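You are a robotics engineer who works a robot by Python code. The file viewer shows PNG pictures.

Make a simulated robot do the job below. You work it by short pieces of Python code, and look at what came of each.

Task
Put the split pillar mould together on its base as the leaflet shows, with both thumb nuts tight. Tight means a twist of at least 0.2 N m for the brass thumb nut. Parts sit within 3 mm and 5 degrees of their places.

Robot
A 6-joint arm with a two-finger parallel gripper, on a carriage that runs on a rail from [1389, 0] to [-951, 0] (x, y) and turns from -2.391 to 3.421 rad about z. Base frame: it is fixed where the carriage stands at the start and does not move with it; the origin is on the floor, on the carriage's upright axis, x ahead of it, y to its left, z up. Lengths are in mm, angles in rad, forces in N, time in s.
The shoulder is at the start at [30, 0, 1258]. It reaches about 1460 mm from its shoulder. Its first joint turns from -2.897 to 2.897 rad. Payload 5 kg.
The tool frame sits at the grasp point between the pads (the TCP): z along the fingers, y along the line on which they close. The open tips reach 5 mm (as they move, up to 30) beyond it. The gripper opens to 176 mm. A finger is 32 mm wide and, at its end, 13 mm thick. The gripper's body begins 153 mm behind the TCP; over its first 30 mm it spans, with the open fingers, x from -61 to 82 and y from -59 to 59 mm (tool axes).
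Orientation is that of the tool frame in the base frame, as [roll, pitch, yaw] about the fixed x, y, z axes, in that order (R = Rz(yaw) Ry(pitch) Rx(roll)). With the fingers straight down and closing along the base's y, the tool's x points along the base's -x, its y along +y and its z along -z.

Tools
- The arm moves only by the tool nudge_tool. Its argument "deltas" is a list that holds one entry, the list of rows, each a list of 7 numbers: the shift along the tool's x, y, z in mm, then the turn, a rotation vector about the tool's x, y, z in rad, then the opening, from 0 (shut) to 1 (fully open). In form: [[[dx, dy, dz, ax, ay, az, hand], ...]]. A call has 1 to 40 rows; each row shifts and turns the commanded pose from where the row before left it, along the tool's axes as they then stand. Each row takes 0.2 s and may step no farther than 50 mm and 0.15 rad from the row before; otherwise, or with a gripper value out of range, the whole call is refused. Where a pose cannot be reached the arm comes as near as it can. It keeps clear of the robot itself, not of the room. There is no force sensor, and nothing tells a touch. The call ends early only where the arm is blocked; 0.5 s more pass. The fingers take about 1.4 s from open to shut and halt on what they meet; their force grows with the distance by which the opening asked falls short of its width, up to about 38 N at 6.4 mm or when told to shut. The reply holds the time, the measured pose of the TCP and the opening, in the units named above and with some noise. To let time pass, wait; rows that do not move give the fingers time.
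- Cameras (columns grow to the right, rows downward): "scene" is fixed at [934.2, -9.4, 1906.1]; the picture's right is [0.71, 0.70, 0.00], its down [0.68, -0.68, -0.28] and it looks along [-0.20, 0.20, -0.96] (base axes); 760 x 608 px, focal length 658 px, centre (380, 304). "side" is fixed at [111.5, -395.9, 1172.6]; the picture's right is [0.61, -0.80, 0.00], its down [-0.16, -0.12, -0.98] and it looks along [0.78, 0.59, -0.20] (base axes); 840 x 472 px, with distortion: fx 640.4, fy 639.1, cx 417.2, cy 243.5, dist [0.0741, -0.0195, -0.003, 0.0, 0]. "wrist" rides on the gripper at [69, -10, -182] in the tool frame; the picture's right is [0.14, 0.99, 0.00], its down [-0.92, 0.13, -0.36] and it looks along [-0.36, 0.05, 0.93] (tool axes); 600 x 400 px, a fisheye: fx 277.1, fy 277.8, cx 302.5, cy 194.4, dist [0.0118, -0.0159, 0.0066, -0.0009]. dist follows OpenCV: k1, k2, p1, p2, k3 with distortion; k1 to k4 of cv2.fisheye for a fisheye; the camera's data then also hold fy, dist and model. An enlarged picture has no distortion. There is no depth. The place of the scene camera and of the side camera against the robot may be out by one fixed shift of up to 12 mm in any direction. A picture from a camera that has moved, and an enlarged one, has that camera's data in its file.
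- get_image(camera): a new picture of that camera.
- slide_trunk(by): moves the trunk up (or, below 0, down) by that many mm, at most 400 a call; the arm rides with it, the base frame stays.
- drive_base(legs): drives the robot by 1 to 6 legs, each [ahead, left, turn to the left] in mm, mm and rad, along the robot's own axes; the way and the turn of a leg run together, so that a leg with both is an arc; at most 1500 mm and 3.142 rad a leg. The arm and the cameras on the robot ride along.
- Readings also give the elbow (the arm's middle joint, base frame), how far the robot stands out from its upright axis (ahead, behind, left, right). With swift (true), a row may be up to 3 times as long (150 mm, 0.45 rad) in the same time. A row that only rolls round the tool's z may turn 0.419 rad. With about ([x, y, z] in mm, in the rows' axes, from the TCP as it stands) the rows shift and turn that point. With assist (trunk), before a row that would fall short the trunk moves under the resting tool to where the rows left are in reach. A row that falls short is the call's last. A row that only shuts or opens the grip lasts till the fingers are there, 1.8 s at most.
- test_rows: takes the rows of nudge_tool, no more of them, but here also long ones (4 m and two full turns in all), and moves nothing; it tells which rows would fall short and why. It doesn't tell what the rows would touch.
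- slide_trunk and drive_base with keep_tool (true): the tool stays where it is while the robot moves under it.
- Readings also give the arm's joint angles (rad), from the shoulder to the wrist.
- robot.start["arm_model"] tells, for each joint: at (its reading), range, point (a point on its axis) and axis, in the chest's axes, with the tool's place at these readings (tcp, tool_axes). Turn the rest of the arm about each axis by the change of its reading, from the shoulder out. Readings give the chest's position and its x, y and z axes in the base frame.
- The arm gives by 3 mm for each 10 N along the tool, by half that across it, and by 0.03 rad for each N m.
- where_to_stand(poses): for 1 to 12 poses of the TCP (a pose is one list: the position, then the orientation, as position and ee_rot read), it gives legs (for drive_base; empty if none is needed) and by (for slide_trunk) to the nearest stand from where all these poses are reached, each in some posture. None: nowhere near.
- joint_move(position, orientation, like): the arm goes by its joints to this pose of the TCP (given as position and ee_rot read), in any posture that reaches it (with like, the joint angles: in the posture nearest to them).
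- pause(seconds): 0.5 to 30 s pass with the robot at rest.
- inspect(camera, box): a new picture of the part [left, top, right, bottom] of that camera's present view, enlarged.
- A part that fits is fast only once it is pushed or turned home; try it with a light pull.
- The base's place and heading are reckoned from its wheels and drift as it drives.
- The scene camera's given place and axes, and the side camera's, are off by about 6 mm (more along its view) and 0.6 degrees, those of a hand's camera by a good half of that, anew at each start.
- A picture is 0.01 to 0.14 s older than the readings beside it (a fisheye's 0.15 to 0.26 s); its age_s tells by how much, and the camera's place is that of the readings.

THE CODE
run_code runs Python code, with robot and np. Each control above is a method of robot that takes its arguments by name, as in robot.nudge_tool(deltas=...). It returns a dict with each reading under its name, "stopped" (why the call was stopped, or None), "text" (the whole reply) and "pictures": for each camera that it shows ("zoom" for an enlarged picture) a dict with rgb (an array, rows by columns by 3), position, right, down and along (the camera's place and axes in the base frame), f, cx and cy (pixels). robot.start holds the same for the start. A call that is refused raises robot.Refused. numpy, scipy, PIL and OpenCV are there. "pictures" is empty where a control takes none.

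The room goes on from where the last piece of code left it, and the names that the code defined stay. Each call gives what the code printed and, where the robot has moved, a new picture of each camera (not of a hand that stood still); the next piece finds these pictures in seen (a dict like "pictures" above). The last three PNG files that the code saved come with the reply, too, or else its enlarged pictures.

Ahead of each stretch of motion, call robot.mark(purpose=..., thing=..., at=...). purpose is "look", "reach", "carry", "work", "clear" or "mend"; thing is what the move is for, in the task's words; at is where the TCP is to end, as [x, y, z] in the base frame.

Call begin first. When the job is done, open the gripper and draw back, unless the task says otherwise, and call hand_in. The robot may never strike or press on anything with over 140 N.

Request:
begin()

```text
The code runs in /workdir/runs/start0.
clock: 0.0
position: [685.5, -271.3, 1107.5]
ee_rot: [-3.141, 0.0, -3.14]
width: 175.9
joint angles: [0.393, 0.562, 0.0, 1.916, 0.0, 0.663, -0.393]
elbow: [383.7, -147.0, 1783.4]
trunk travel left (down, up): [-225.0, 125.0]
robot x, y, heading: [-1.4, 0.0, 0.002]
stands out: [1619.0, 1181.0, 339.0, 391.0]
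chest position: [-0.0, 0.4, 1257.4]
chest axes: [[1.0, 0.0, 0.0], [0.0, 1.0, 0.0], [0.0, 0.0, 1.0]]
at 0 s; pictures: scene, wrist, side
```

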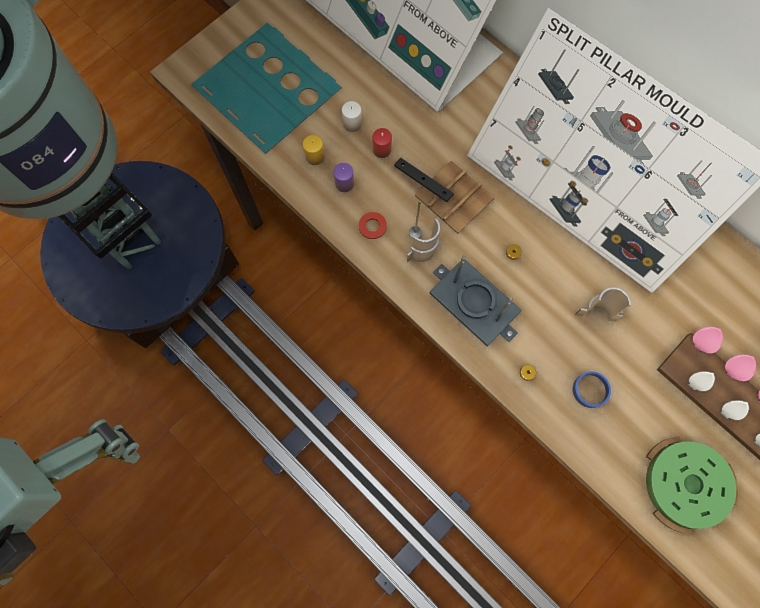

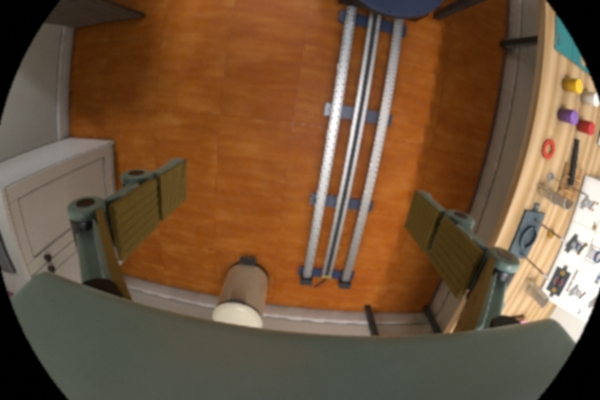

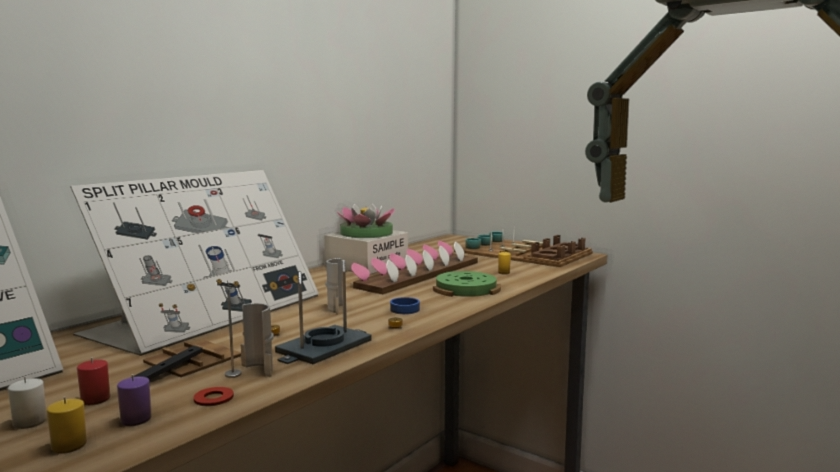

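```python
from PIL import Image
import cv2
print(robot.start.keys())
print(robot.start['arm_model'])
for k,v in robot.start['pictures'].items():
    print(k,{a:b for a,b in v.items() if a!='rgb'})
r=robot.inspect(camera='scene',box=[465,0,760,295])
print(r['pictures']['zoom']['rgb'].shape)
print({a:b for a,b in r['pictures']['zoom'].items() if a!='rgb'})
r=robot.inspect(camera='side',box=[60,160,330,360])
```

```text
dict_keys(['stopped', 'text', 'clock', 'position', 'ee_rot', 'width', 'joint angles', 'elbow', 'trunk travel left (down, up)', 'robot x, y, heading', 'stands out', 'chest position', 'chest axes', 'pictures', 'arm_model'])
{'at': [0.39252, 0.56252, 0.0, 1.91637, 0.0, 0.66288, -0.39252], 'range': [[-2.86234, 2.86234], [-1.46608, 2.05949], [0.0, 0.0], [0.03491, 2.56563], [-2.86234, 2.86234], [-2.00713, 2.00713], [-3.00197, 3.00197]], 'point': [[30.0, 0.0, -178.0], [30.0, 0.0, 0.0], [126.0, -39.8, 164.9], [385.3, -147.1, 525.5], [503.6, -196.0, 434.6], [685.5, -271.3, 182.4], [685.5, -271.3, 112.4]], 'axis': [[0.0, 0.0, -1.0], [0.3825, 0.924, 0.0], [0.0, 0.0, 0.0], [0.3825, 0.924, 0.0], [0.5685, -0.2353, -0.7883], [0.3824, 0.924, 0.0], [0.0, 0.0, -1.0]], 'slides': [False, False, False, False, False, False, False], 'tcp': [685.4, -271.3, -150.6], 'tool_axes': [[-1.0, -0.0001, 0.0], [-0.0001, 1.0, 0.0], [0.0, 0.0, -1.0]]}
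scene {'position': array([ 934.2,   -9.4, 1906.1]), 'right': array([0.711 , 0.7032, 0.    ]), 'down': array([ 0.6753, -0.6828, -0.279 ]), 'along': array([-0.1962,  0.1984, -0.9603]), 'f': 658.2, 'cx': 380.0, 'cy': 304.0, 'age_s': 0.09}
wrist {'position': array([ 616.3, -280.5, 1289.2]), 'right': array([-1.384e-01,  9.904e-01,  1.000e-04]), 'down': array([0.9234, 0.129 , 0.3616]), 'along': array([ 0.3581,  0.0502, -0.9323]), 'f': 277.1, 'cx': 302.5, 'cy': 194.4, 'fy': 277.8, 'dist': array([ 0.0118, -0.0159,  0.0066, -0.0009]), 'model': 'fisheye', 'age_s': 0.229}
side {'position': array([ 111.5, -395.9, 1172.6]), 'right': array([ 0.6055, -0.7958,  0.    ]), 'down': array([-0.1555, -0.1183, -0.9807]), 'along': array([ 0.7805,  0.5939, -0.1954]), 'f': 640.4, 'cx': 417.2, 'cy': 243.5, 'fy': 639.1, 'dist': array([ 0.0741, -0.0195, -0.003 ,  0.    ,  0.    ]), 'model': 'radial', 'age_s': 0.094}
(608, 760, 3)
{'position': array([ 934.2,   -9.4, 1906.1]), 'right': array([0.711 , 0.7032, 0.    ]), 'down': array([ 0.6753, -0.6828, -0.279 ]), 'along': array([-0.1962,  0.1984, -0.9603]), 'f': 1356.5, 'cx': -23.2, 'cy': 626.5, 'age_s': 0.09}
at 0 s; pictures: 002_zoom.png, 003_zoom.png
```

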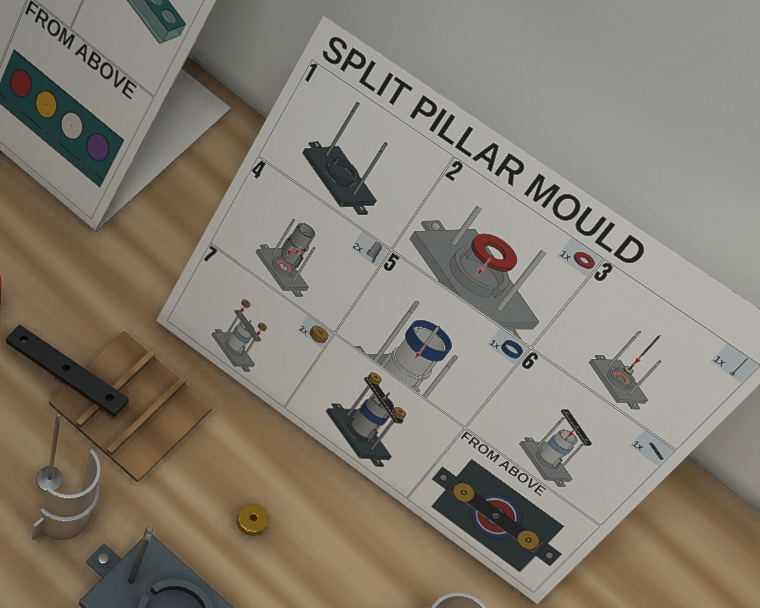

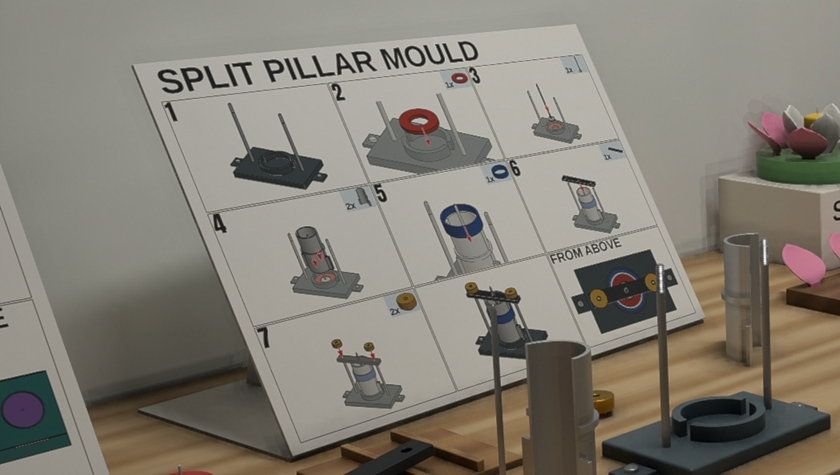

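```python
def zoom(cam,box,name=None):
    r=robot.inspect(camera=cam,box=[int(b) for b in box])
    p=r['pictures']['zoom']
    if name: Image.fromarray(p['rgb']).save(name)
    return p
def tile(ps,name,cols=2):
    ims=[p['rgb'] if isinstance(p,dict) else p for p in ps]
    h=max(i.shape[0] for i in ims);w=max(i.shape[1] for i in ims)
    rows=(len(ims)+cols-1)//cols
    out=np.zeros((rows*h,cols*w,3),np.uint8)
    for k,i in enumerate(ims):
        out[(k//cols)*h:(k//cols)*h+i.shape[0],(k%cols)*w:(k%cols)*w+i.shape[1]]=i
    Image.fromarray(out).save(name)
a=[zoom('scene',b) for b in ([520,45,620,125],[580,85,690,173],[660,140,760,220],[495,85,595,165])]
tile(a,'a.png')
b=[zoom('scene',b) for b in ([555,125,655,205],[625,170,725,250],[470,120,570,200],[525,160,625,240])]
tile(b,'b.png')
c=[zoom('scene',b) for b in ([585,205,685,285],[420,250,530,350])]
tile(c,'c.png')
```

```text
at 0 s; pictures: a.png, b.png, c.png
```

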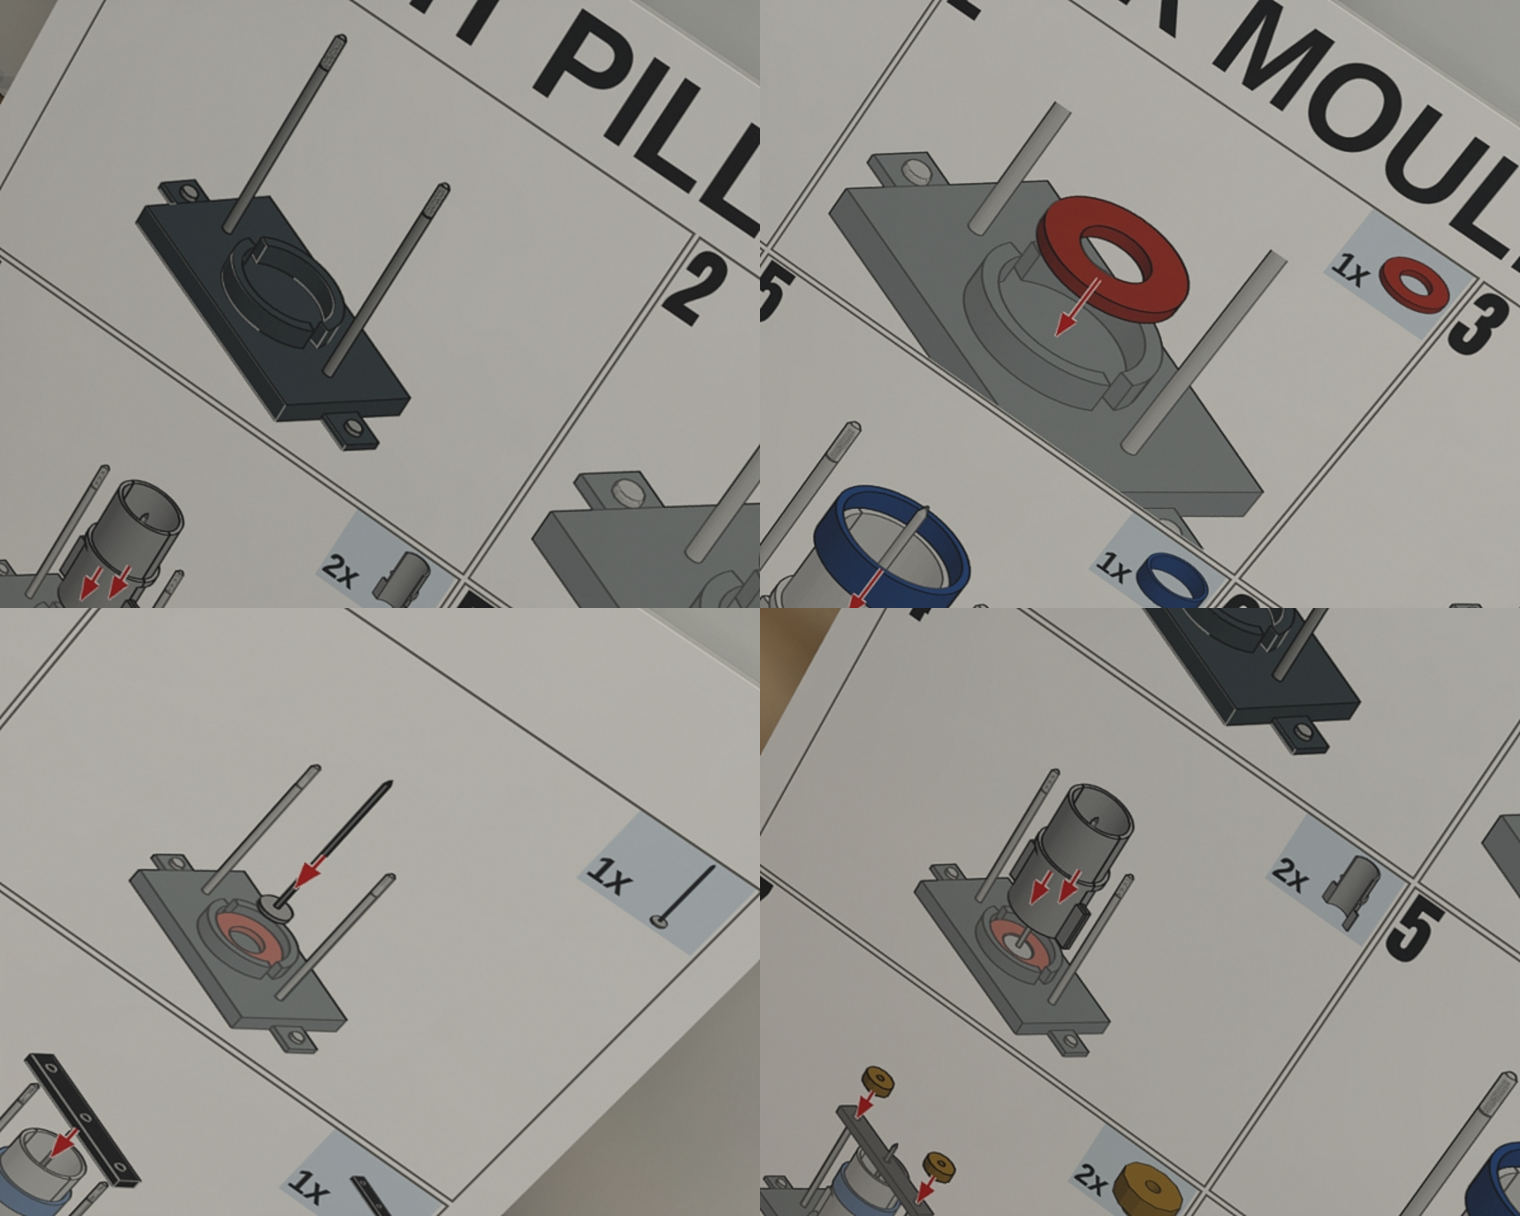

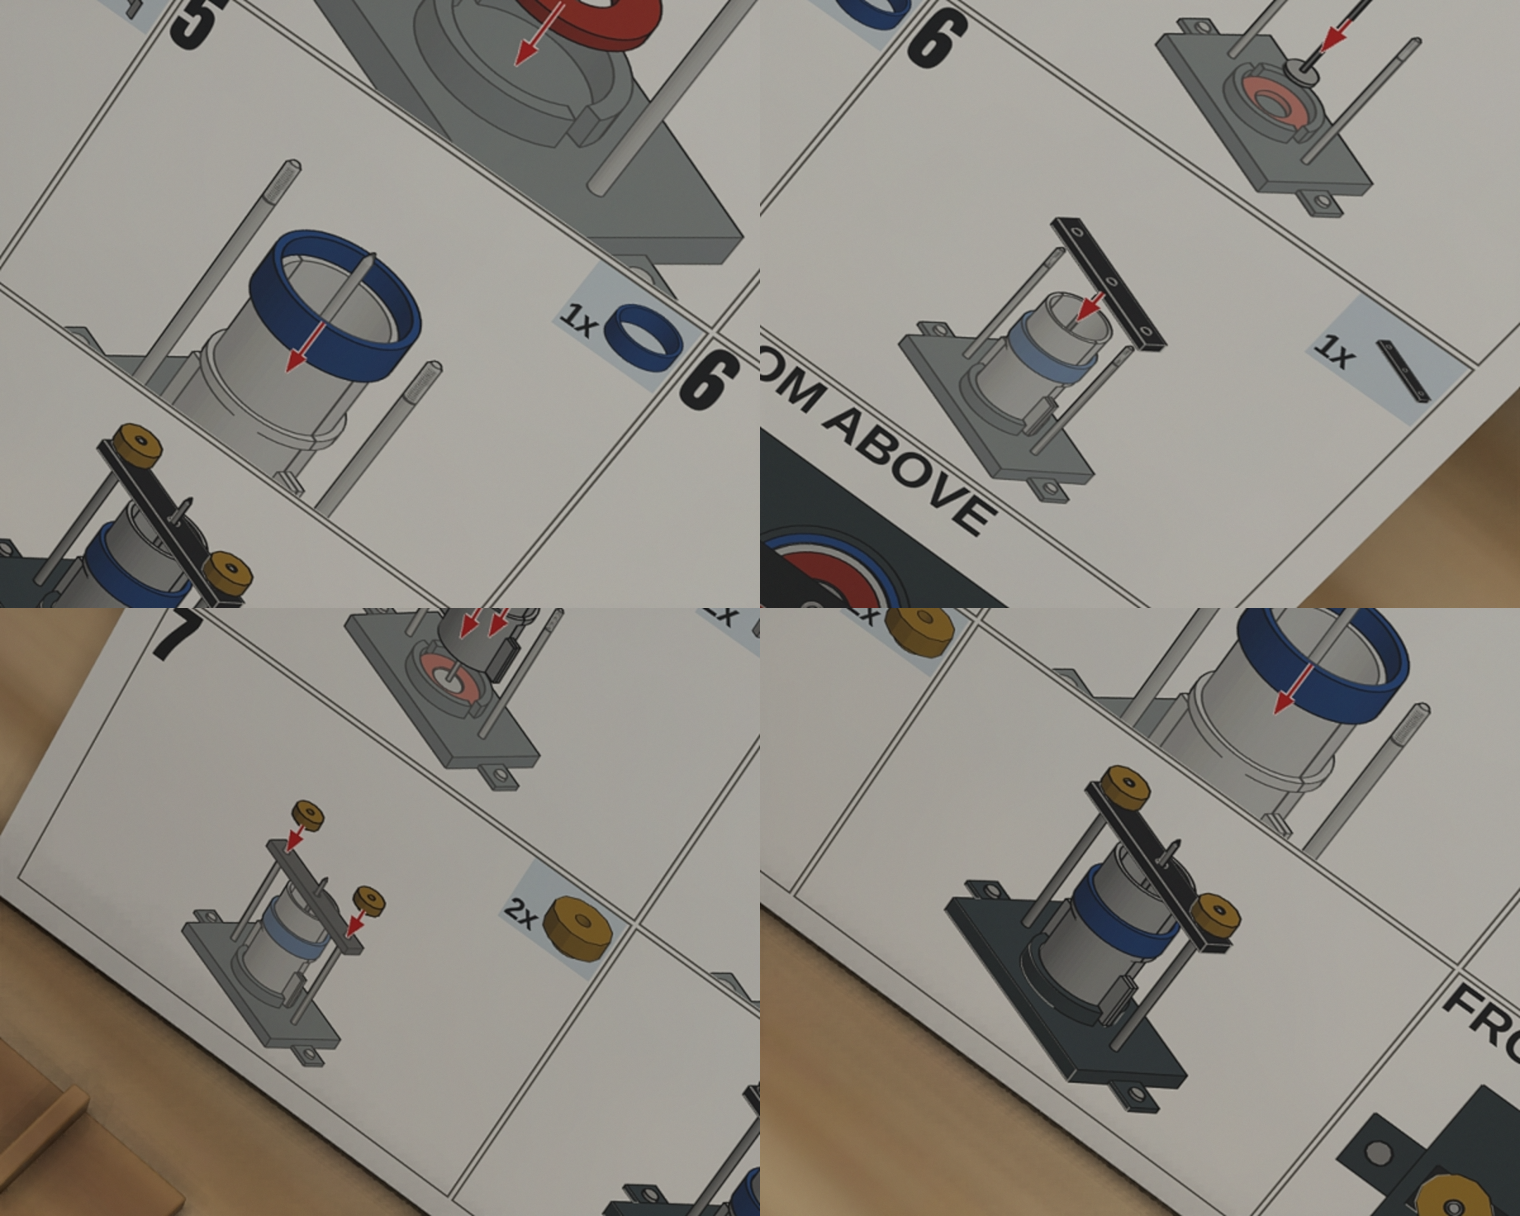

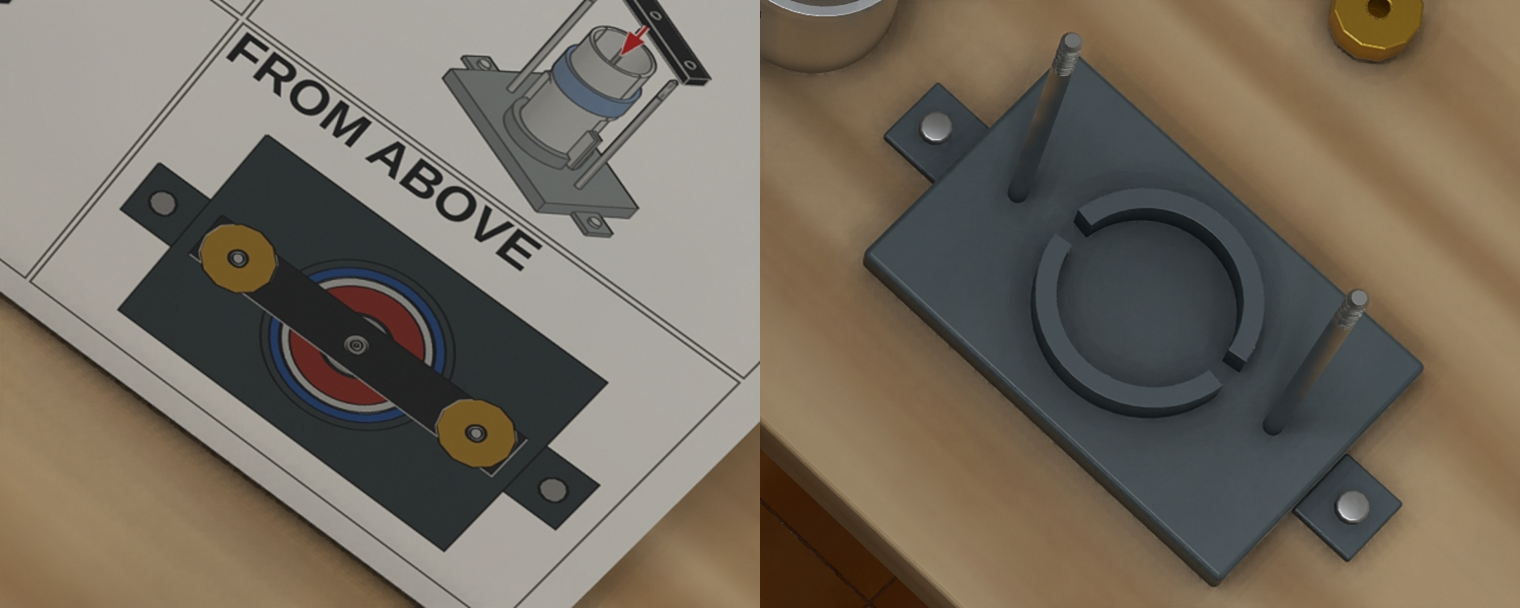

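```python
Z={}
Z['s1']=zoom('scene',[350,180,475,280]); Z['s2']=zoom('scene',[385,145,510,245]); Z['s3']=zoom('scene',[530,250,655,350]); Z['s4']=zoom('scene',[505,330,630,430])
tile([Z['s1'],Z['s2'],Z['s3'],Z['s4']],'a.png')
Z['d1']=zoom('side',[150,270,390,410]); Z['d2']=zoom('side',[260,245,500,385]); Z['d3']=zoom('side',[110,320,260,410]); Z['d4']=zoom('side',[280,245,420,325])
tile([Z['d1'],Z['d2'],Z['d3'],Z['d4']],'b.png')
```

```text
at 0 s; pictures: a.png, b.png
```

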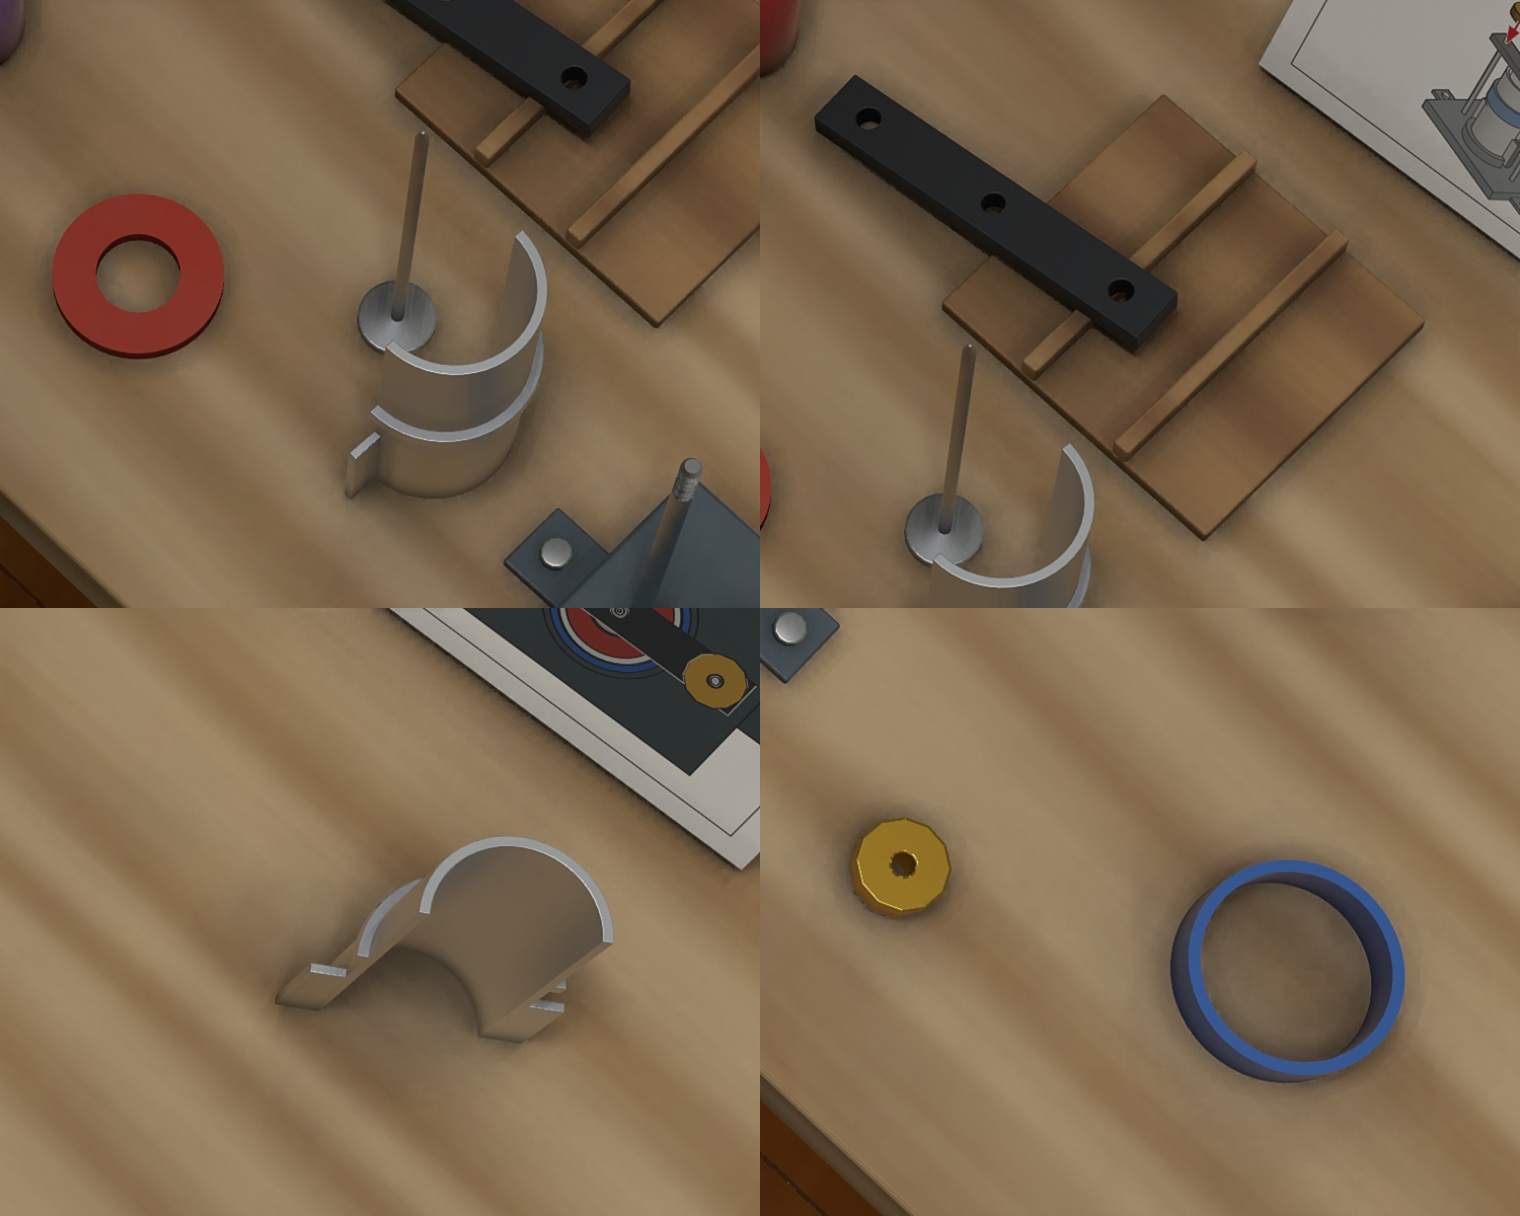

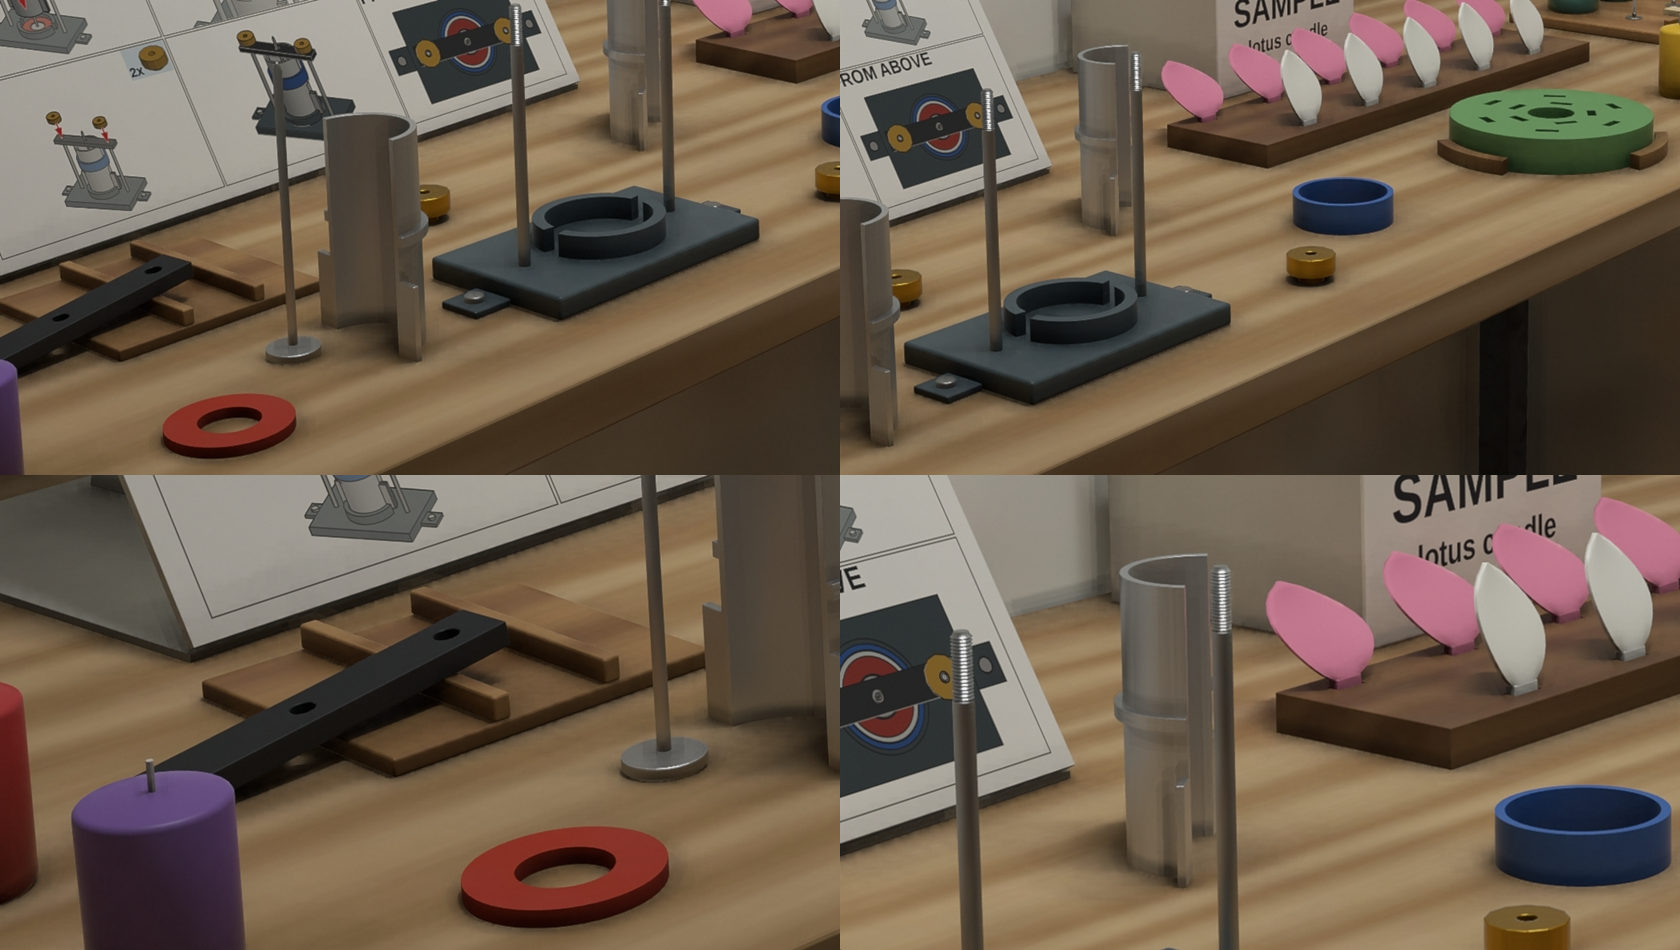

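```python
from scipy.spatial.transform import Rotation as Rot
from scipy.optimize import least_squares
np.set_printoptions(precision=2,suppress=True,linewidth=160)
def camR(p): return np.array([p['right'],p['down'],p['along']],float)
def ray(p,u,v):
    f=p['f'];fy=p.get('fy',f)
    m=p.get('model')
    K=np.array([[f,0,p['cx']],[0,fy,p['cy']],[0,0,1.]])
    if m=='fisheye':
        x,y=cv2.fisheye.undistortPoints(np.array([[[u,v]]],float),K,np.array(p['dist'],float))[0,0]
    elif m=='radial':
        x,y=cv2.undistortPoints(np.array([[[u,v]]],float),K,np.array(p['dist'],float))[0,0]
    else: x,y=(u-p['cx'])/f,(v-p['cy'])/fy
    d=camR(p).T@np.array([x,y,1.]); return np.array(p['position'],float),d/np.linalg.norm(d)
def proj(p,P):
    P=np.atleast_2d(np.array(P,float))
    c=(P-p['position'])@camR(p).T
    f=p['f'];fy=p.get('fy',f);m=p.get('model')
    x=c[:,0]/c[:,2];y=c[:,1]/c[:,2]
    if m=='fisheye':
        rr=np.hypot(c[:,0],c[:,1]);th=np.arctan2(rr,c[:,2]);k=p['dist']
        td=th*(1+k[0]*th**2+k[1]*th**4+k[2]*th**6+k[3]*th**8)
        x=c[:,0]/np.maximum(rr,1e-9)*td;y=c[:,1]/np.maximum(rr,1e-9)*td
    elif m=='radial':
        k1,k2,p1,p2,k3=p['dist'];r2=x*x+y*y;s=1+k1*r2+k2*r2**2+k3*r2**3
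        x,y=x*s+2*p1*x*y+p2*(r2+2*x*x),y*s+p1*(r2+2*y*y)+2*p2*x*y
    return np.stack([f*x+p['cx'],fy*y+p['cy']],1)
def tri(*obs):
    A=np.zeros((3,3));b=np.zeros(3);rs=[ray(*o) for o in obs]
    for o,d in rs:
        M=np.eye(3)-np.outer(d,d);A+=M;b+=M@o
    P=np.linalg.solve(A,b)
    return P,[round(float(np.linalg.norm(np.cross(P-o,d))),1) for o,d in rs]
def onz(p,u,v,z):
    o,d=ray(p,u,v);return o+d*(z-o[2])/d[2]
print(Z['d1']['rgb'].shape,{a:b for a,b in Z['d1'].items() if a!='rgb'})
B=c[1]
print('postL top',tri((B,1072-760,41),(Z['d4'],961-840,631-475)))
print('postR top',tri((B,1358-760,298),(Z['d4'],1221-840,567-475)))
print('postL bot',tri((B,1017-760,193),(Z['d1'],524,263)))
print('postR bot',tri((B,1273-760,426),(Z['d1'],669,208)))
print('gasket top',tri((Z['s1'],138,273),(Z['d3'],565,867-475)))
print('pin top',tri((Z['s1'],423,133),(Z['d1'],277,57)))
print('pin foot',tri((Z['s1'],398,316),(Z['d1'],293,345)))
print('nutA',tri((Z['s4'],904-760,864-608),(Z['d2'],1311-840,254)))
print('ring',tri((Z['s4'],1297-760,967-608),(Z['d2'],1343-840,191)))
print('bar hole R',tri((Z['s2'],1121-760,290),(Z['d3'],447,634-475)))
print('bar hole M',tri((Z['s2'],993-760,203),(Z['d3'],302,708-475)))
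print('screwL',tri((B,936-760,127),(Z['d1'],474,294)))
```

```text
(475, 840, 3) {'position': array([ 111.5, -395.9, 1172.6]), 'right': array([ 0.61, -0.8 ,  0.  ]), 'down': array([-0.16, -0.12, -0.98]), 'along': array([ 0.78,  0.59, -0.2 ]), 'f': 2172.5, 'cx': 913.7, 'cy': -90.1, 'age_s': 0.094}
postL top (array([774.71, 339.08, 934.33]), [0.3, 0.3])
postR top (array([873.29, 339.12, 933.88]), [0.1, 0.1])
postL bot (array([774.32, 338.77, 808.93]), [0.5, 0.5])
postR bot (array([873.2 , 338.94, 808.86]), [0.6, 0.6])
gasket top (array([593.98, 315.81, 801.64]), [0.4, 0.4])
pin top (array([658.96, 359.86, 930.62]), [0.7, 0.7])
pin foot (array([658.44, 360.54, 800.8 ]), [0.3, 0.3])
nutA (array([972.11, 308.4 , 809.81]), [0.2, 0.2])
ring (array([1067.37,  361.81,  812.89]), [0.3, 0.3])
bar hole R (array([647.51, 446.06, 819.29]), [0.0, 0.0])
bar hole M (array([598.63, 442.75, 812.77]), [0.2, 0.2])
screwL (array([743.  , 338.74, 803.22]), [0.4, 0.4])
at 0 s; pictures: none, as the robot has not moved
```

```python
from scipy.ndimage import map_coordinates, gaussian_filter
def ortho(p,cx,cy,z,half=40,res=0.1):
    n=int(2*half/res)
    xs=cx-half+(np.arange(n)+.5)*res; ys=cy+half-(np.arange(n)+.5)*res
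    X,Y=np.meshgrid(xs,ys)
    uv=proj(p,np.stack([X.ravel(),Y.ravel(),np.full(X.size,z)],1)).astype(np.float32)
    im=cv2.remap(p['rgb'],uv[:,0].reshape(n,n),uv[:,1].reshape(n,n),cv2.INTER_CUBIC)
    return im
def grid(im,cx,cy,half,step=10,gain=1.3):
    im=np.clip(im.astype(float)*gain,0,255).astype(np.uint8).copy();n=im.shape[0];res=2*half/n
    for x in np.arange(np.ceil((cx-half)/step)*step,cx+half,step):
        u=int(round((x-(cx-half))/res-.5)); im[:,max(u,0)][::4]=(0,255,255); cv2.putText(im,'%g'%x,(u+2,12),0,.4,(255,255,0),1)
    for y in np.arange(np.ceil((cy-half)/step)*step,cy+half,step):
        v=min(int(round(((cy+half)-y)/res-.5)),n-1); im[v,:][::4]=(0,255,255); cv2.putText(im,'%g'%y,(2,v-2),0,.4,(255,255,0),1)
    return im
def circ(c,r,n=72,a0=0,a1=2*np.pi):
    a=np.linspace(a0,a1,n);return np.stack([c[0]+r*np.cos(a),c[1]+r*np.sin(a),np.full(n,c[2])],1)
def fitcirc(p,c,r,w=1.5,a0=0,a1=2*np.pi,n=90,fixr=False,sign=0):
    g=[gaussian_filter(p['rgb'][...,k].astype(float),0.8) for k in range(3)]
    c=np.array(c,float)
    for it in range(3):
        pts=[]
        for a in np.linspace(a0,a1,n,endpoint=False):
            rs=np.linspace(r-w,r+w,61);P=c+np.outer(rs,[np.cos(a),np.sin(a),0]);uv=proj(p,P)
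            pr=np.array([map_coordinates(gk,[uv[:,1],uv[:,0]],order=1) for gk in g])
            gr=np.gradient(pr,axis=1)
            s=np.linalg.norm(gr,axis=0) if sign==0 else sign*gr.sum(0)
            k=np.argmax(s);pts.append(P[k,:2])
        pts=np.array(pts)
        f=lambda q:np.hypot(*(pts-q[:2]).T)-(r if fixr else q[2])
        s=least_squares(f,[c[0],c[1],r],loss='cauchy',f_scale=0.15)
        c[:2]=s.x[:2];r=r if fixr else s.x[2];w=max(w*0.6,0.6)
    return c,round(float(r),2),round(float(np.median(np.abs(s.fun))),2)
def overlay(p,curves,gain=1.2,scale=1,col=None):
    im=np.clip(p['rgb']*gain,0,255).astype(np.uint8)
    if scale!=1: im=cv2.resize(im,None,fx=scale,fy=scale,interpolation=cv2.INTER_CUBIC)
    im=im.copy()
    for k,cu in enumerate(curves):
        uv=(proj(p,cu)+.5)*scale-.5
        cc=col or [(0,255,0),(255,0,255),(0,255,255),(255,255,0)][k%4]
        if len(uv)==1: cv2.circle(im,tuple(np.int32(uv[0]*16)),32,cc,1,cv2.LINE_AA,4)
        else: cv2.polylines(im,[np.int32(uv*16)],False,cc,1,cv2.LINE_AA,4)
    return im
def zoomat(cam,P,k=6):
    p=robot.start['pictures'][cam];u,v=proj(p,P)[0];h,w=p['rgb'].shape[:2]
    bw,bh=w/k,h/k
    l=np.clip(u-bw/2,0,w-bw);t=np.clip(v-bh/2,0,h-bh)
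    return zoom(cam,[round(l),round(t),round(l+bw),round(t+bh)])
print('gasket',fitcirc(Z['s1'],[594,315.8,801.6],24),fitcirc(Z['s1'],[594,315.8,801.6],12))
print('pinfoot',fitcirc(Z['s1'],[658.4,360.5,800.8],11))
print('ring',fitcirc(Z['s4'],[1067.4,361.8,812.9],28),fitcirc(Z['s4'],[1067.4,361.8,812.9],24.5))
print('nut',fitcirc(Z['s4'],[972.1,308.4,809.8],12.5),fitcirc(Z['s4'],[972.1,308.4,809.8],3.5,w=1))
Z['b']=zoomat('scene',[824,339,830])
Z['db']=zoomat('side',[824,339,830])
Z['dh1']=zoomat('side',[690,340,850],4)
Z['dh2']=zoomat('side',[975,460,850],5)
tile([grid(ortho(Z['b'],824,339,821,half=40),824,339,40),grid(ortho(Z['b'],824,339,809,half=90,res=.225),824,339,90)],'a.png')
tile([Z['db'],Z['dh1'],Z['dh2']],'b.png')
```

```text
gasket (array([594.14, 315.49, 801.6 ]), 25.61, 0.05) (array([594.12, 315.5 , 801.6 ]), 12.58, 0.04)
pinfoot (array([658.41, 360.05, 800.8 ]), 11.68, 0.1)
ring (array([1068.07,  363.32,  812.9 ]), 27.85, 0.19) (array([1067.2,  361.6,  812.9]), 26.16, 0.05)
nut (array([971.98, 307.83, 809.8 ]), 12.45, 0.12) (array([972.  , 307.82, 809.8 ]), 3.59, 0.16)
at 0 s; pictures: a.png, b.png
```

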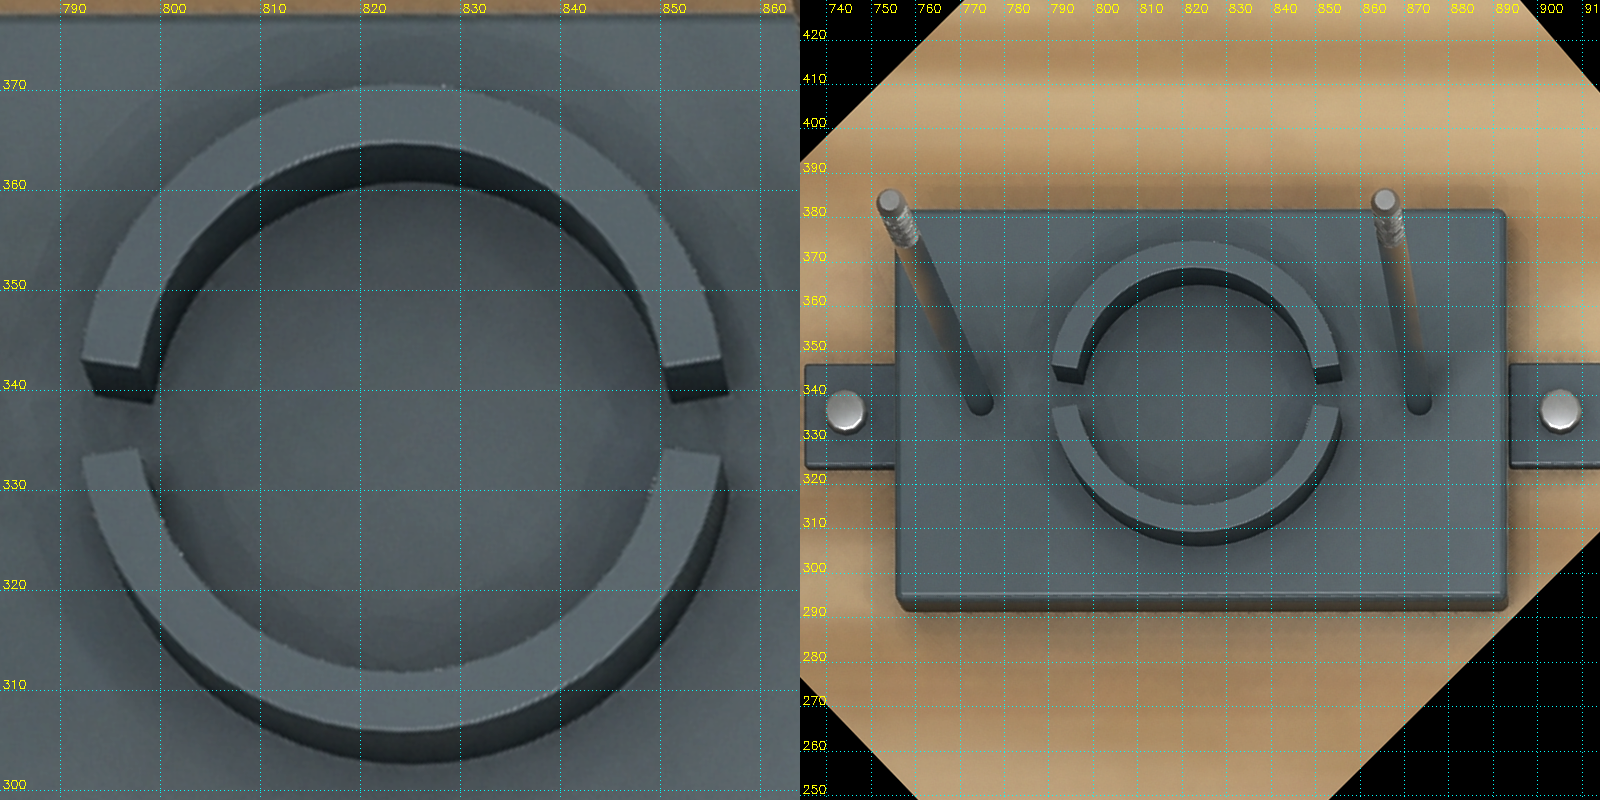

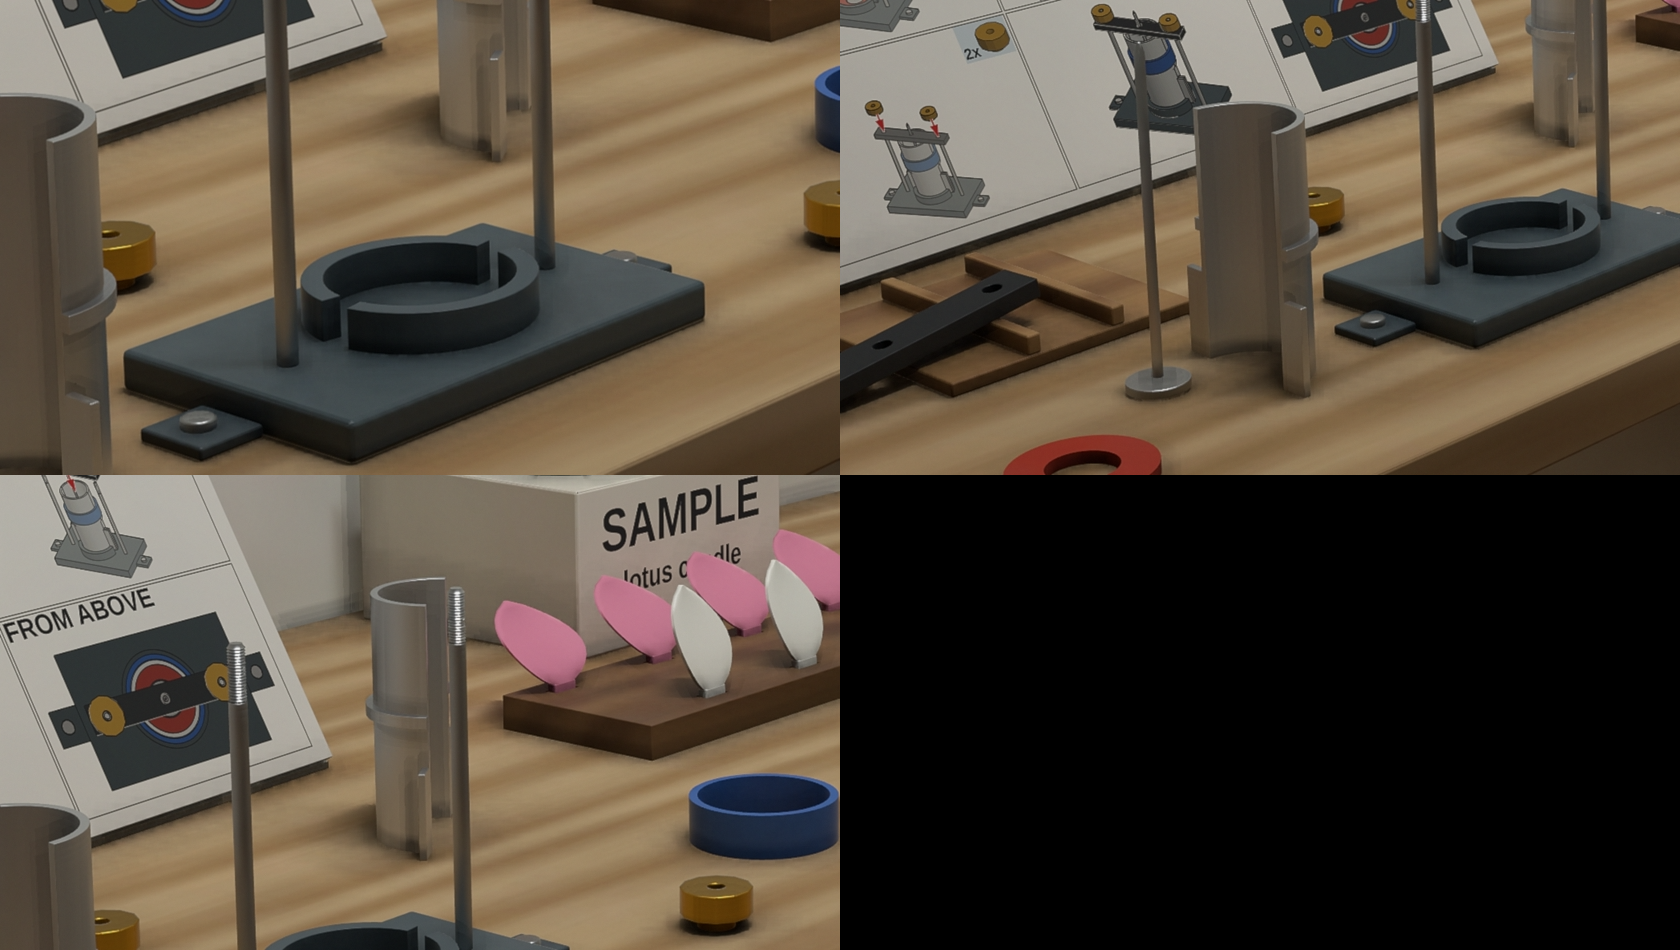

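```python
def up(p,box,k):
    l,t,r,b=box
    im=cv2.resize(np.clip(p['rgb'][t:b,l:r]*1.35,0,255).astype(np.uint8),None,fx=k,fy=k,interpolation=cv2.INTER_CUBIC).copy()
    st=20 if k>=3 else 50
    for x in range((l//st+1)*st,r,st):
        u=int((x-l+.5)*k-.5); cv2.line(im,(u,0),(u,8),(255,255,0)); cv2.putText(im,str(x),(u-10,20),0,.35,(255,255,0))
    for y in range((t//st+1)*st,b,st):
        v=int((y-t+.5)*k-.5); cv2.line(im,(0,v),(8,v),(255,255,0)); cv2.putText(im,str(y),(10,v+4),0,.35,(255,255,0))
    return im
Z['dn1']=zoomat('side',[972,308,805]); Z['dn2']=zoomat('side',[810,455,805])
Z['sn2']=zoomat('scene',[810,455,805])
Z['dh1t']=zoomat('side',[700,340,880]);Z['dh1b']=zoomat('side',[700,340,820]);Z['dh2']=zoomat('side',[965,460,850])
tile([Z['dn1'],Z['dh2'],Z['dh1t'],Z['dh1b']],'a.png')
tile([up(Z['dn1'],[360,190,480,280],6),Z['sn2']],'b.png')
```

```text
at 0 s; pictures: a.png, b.png
```

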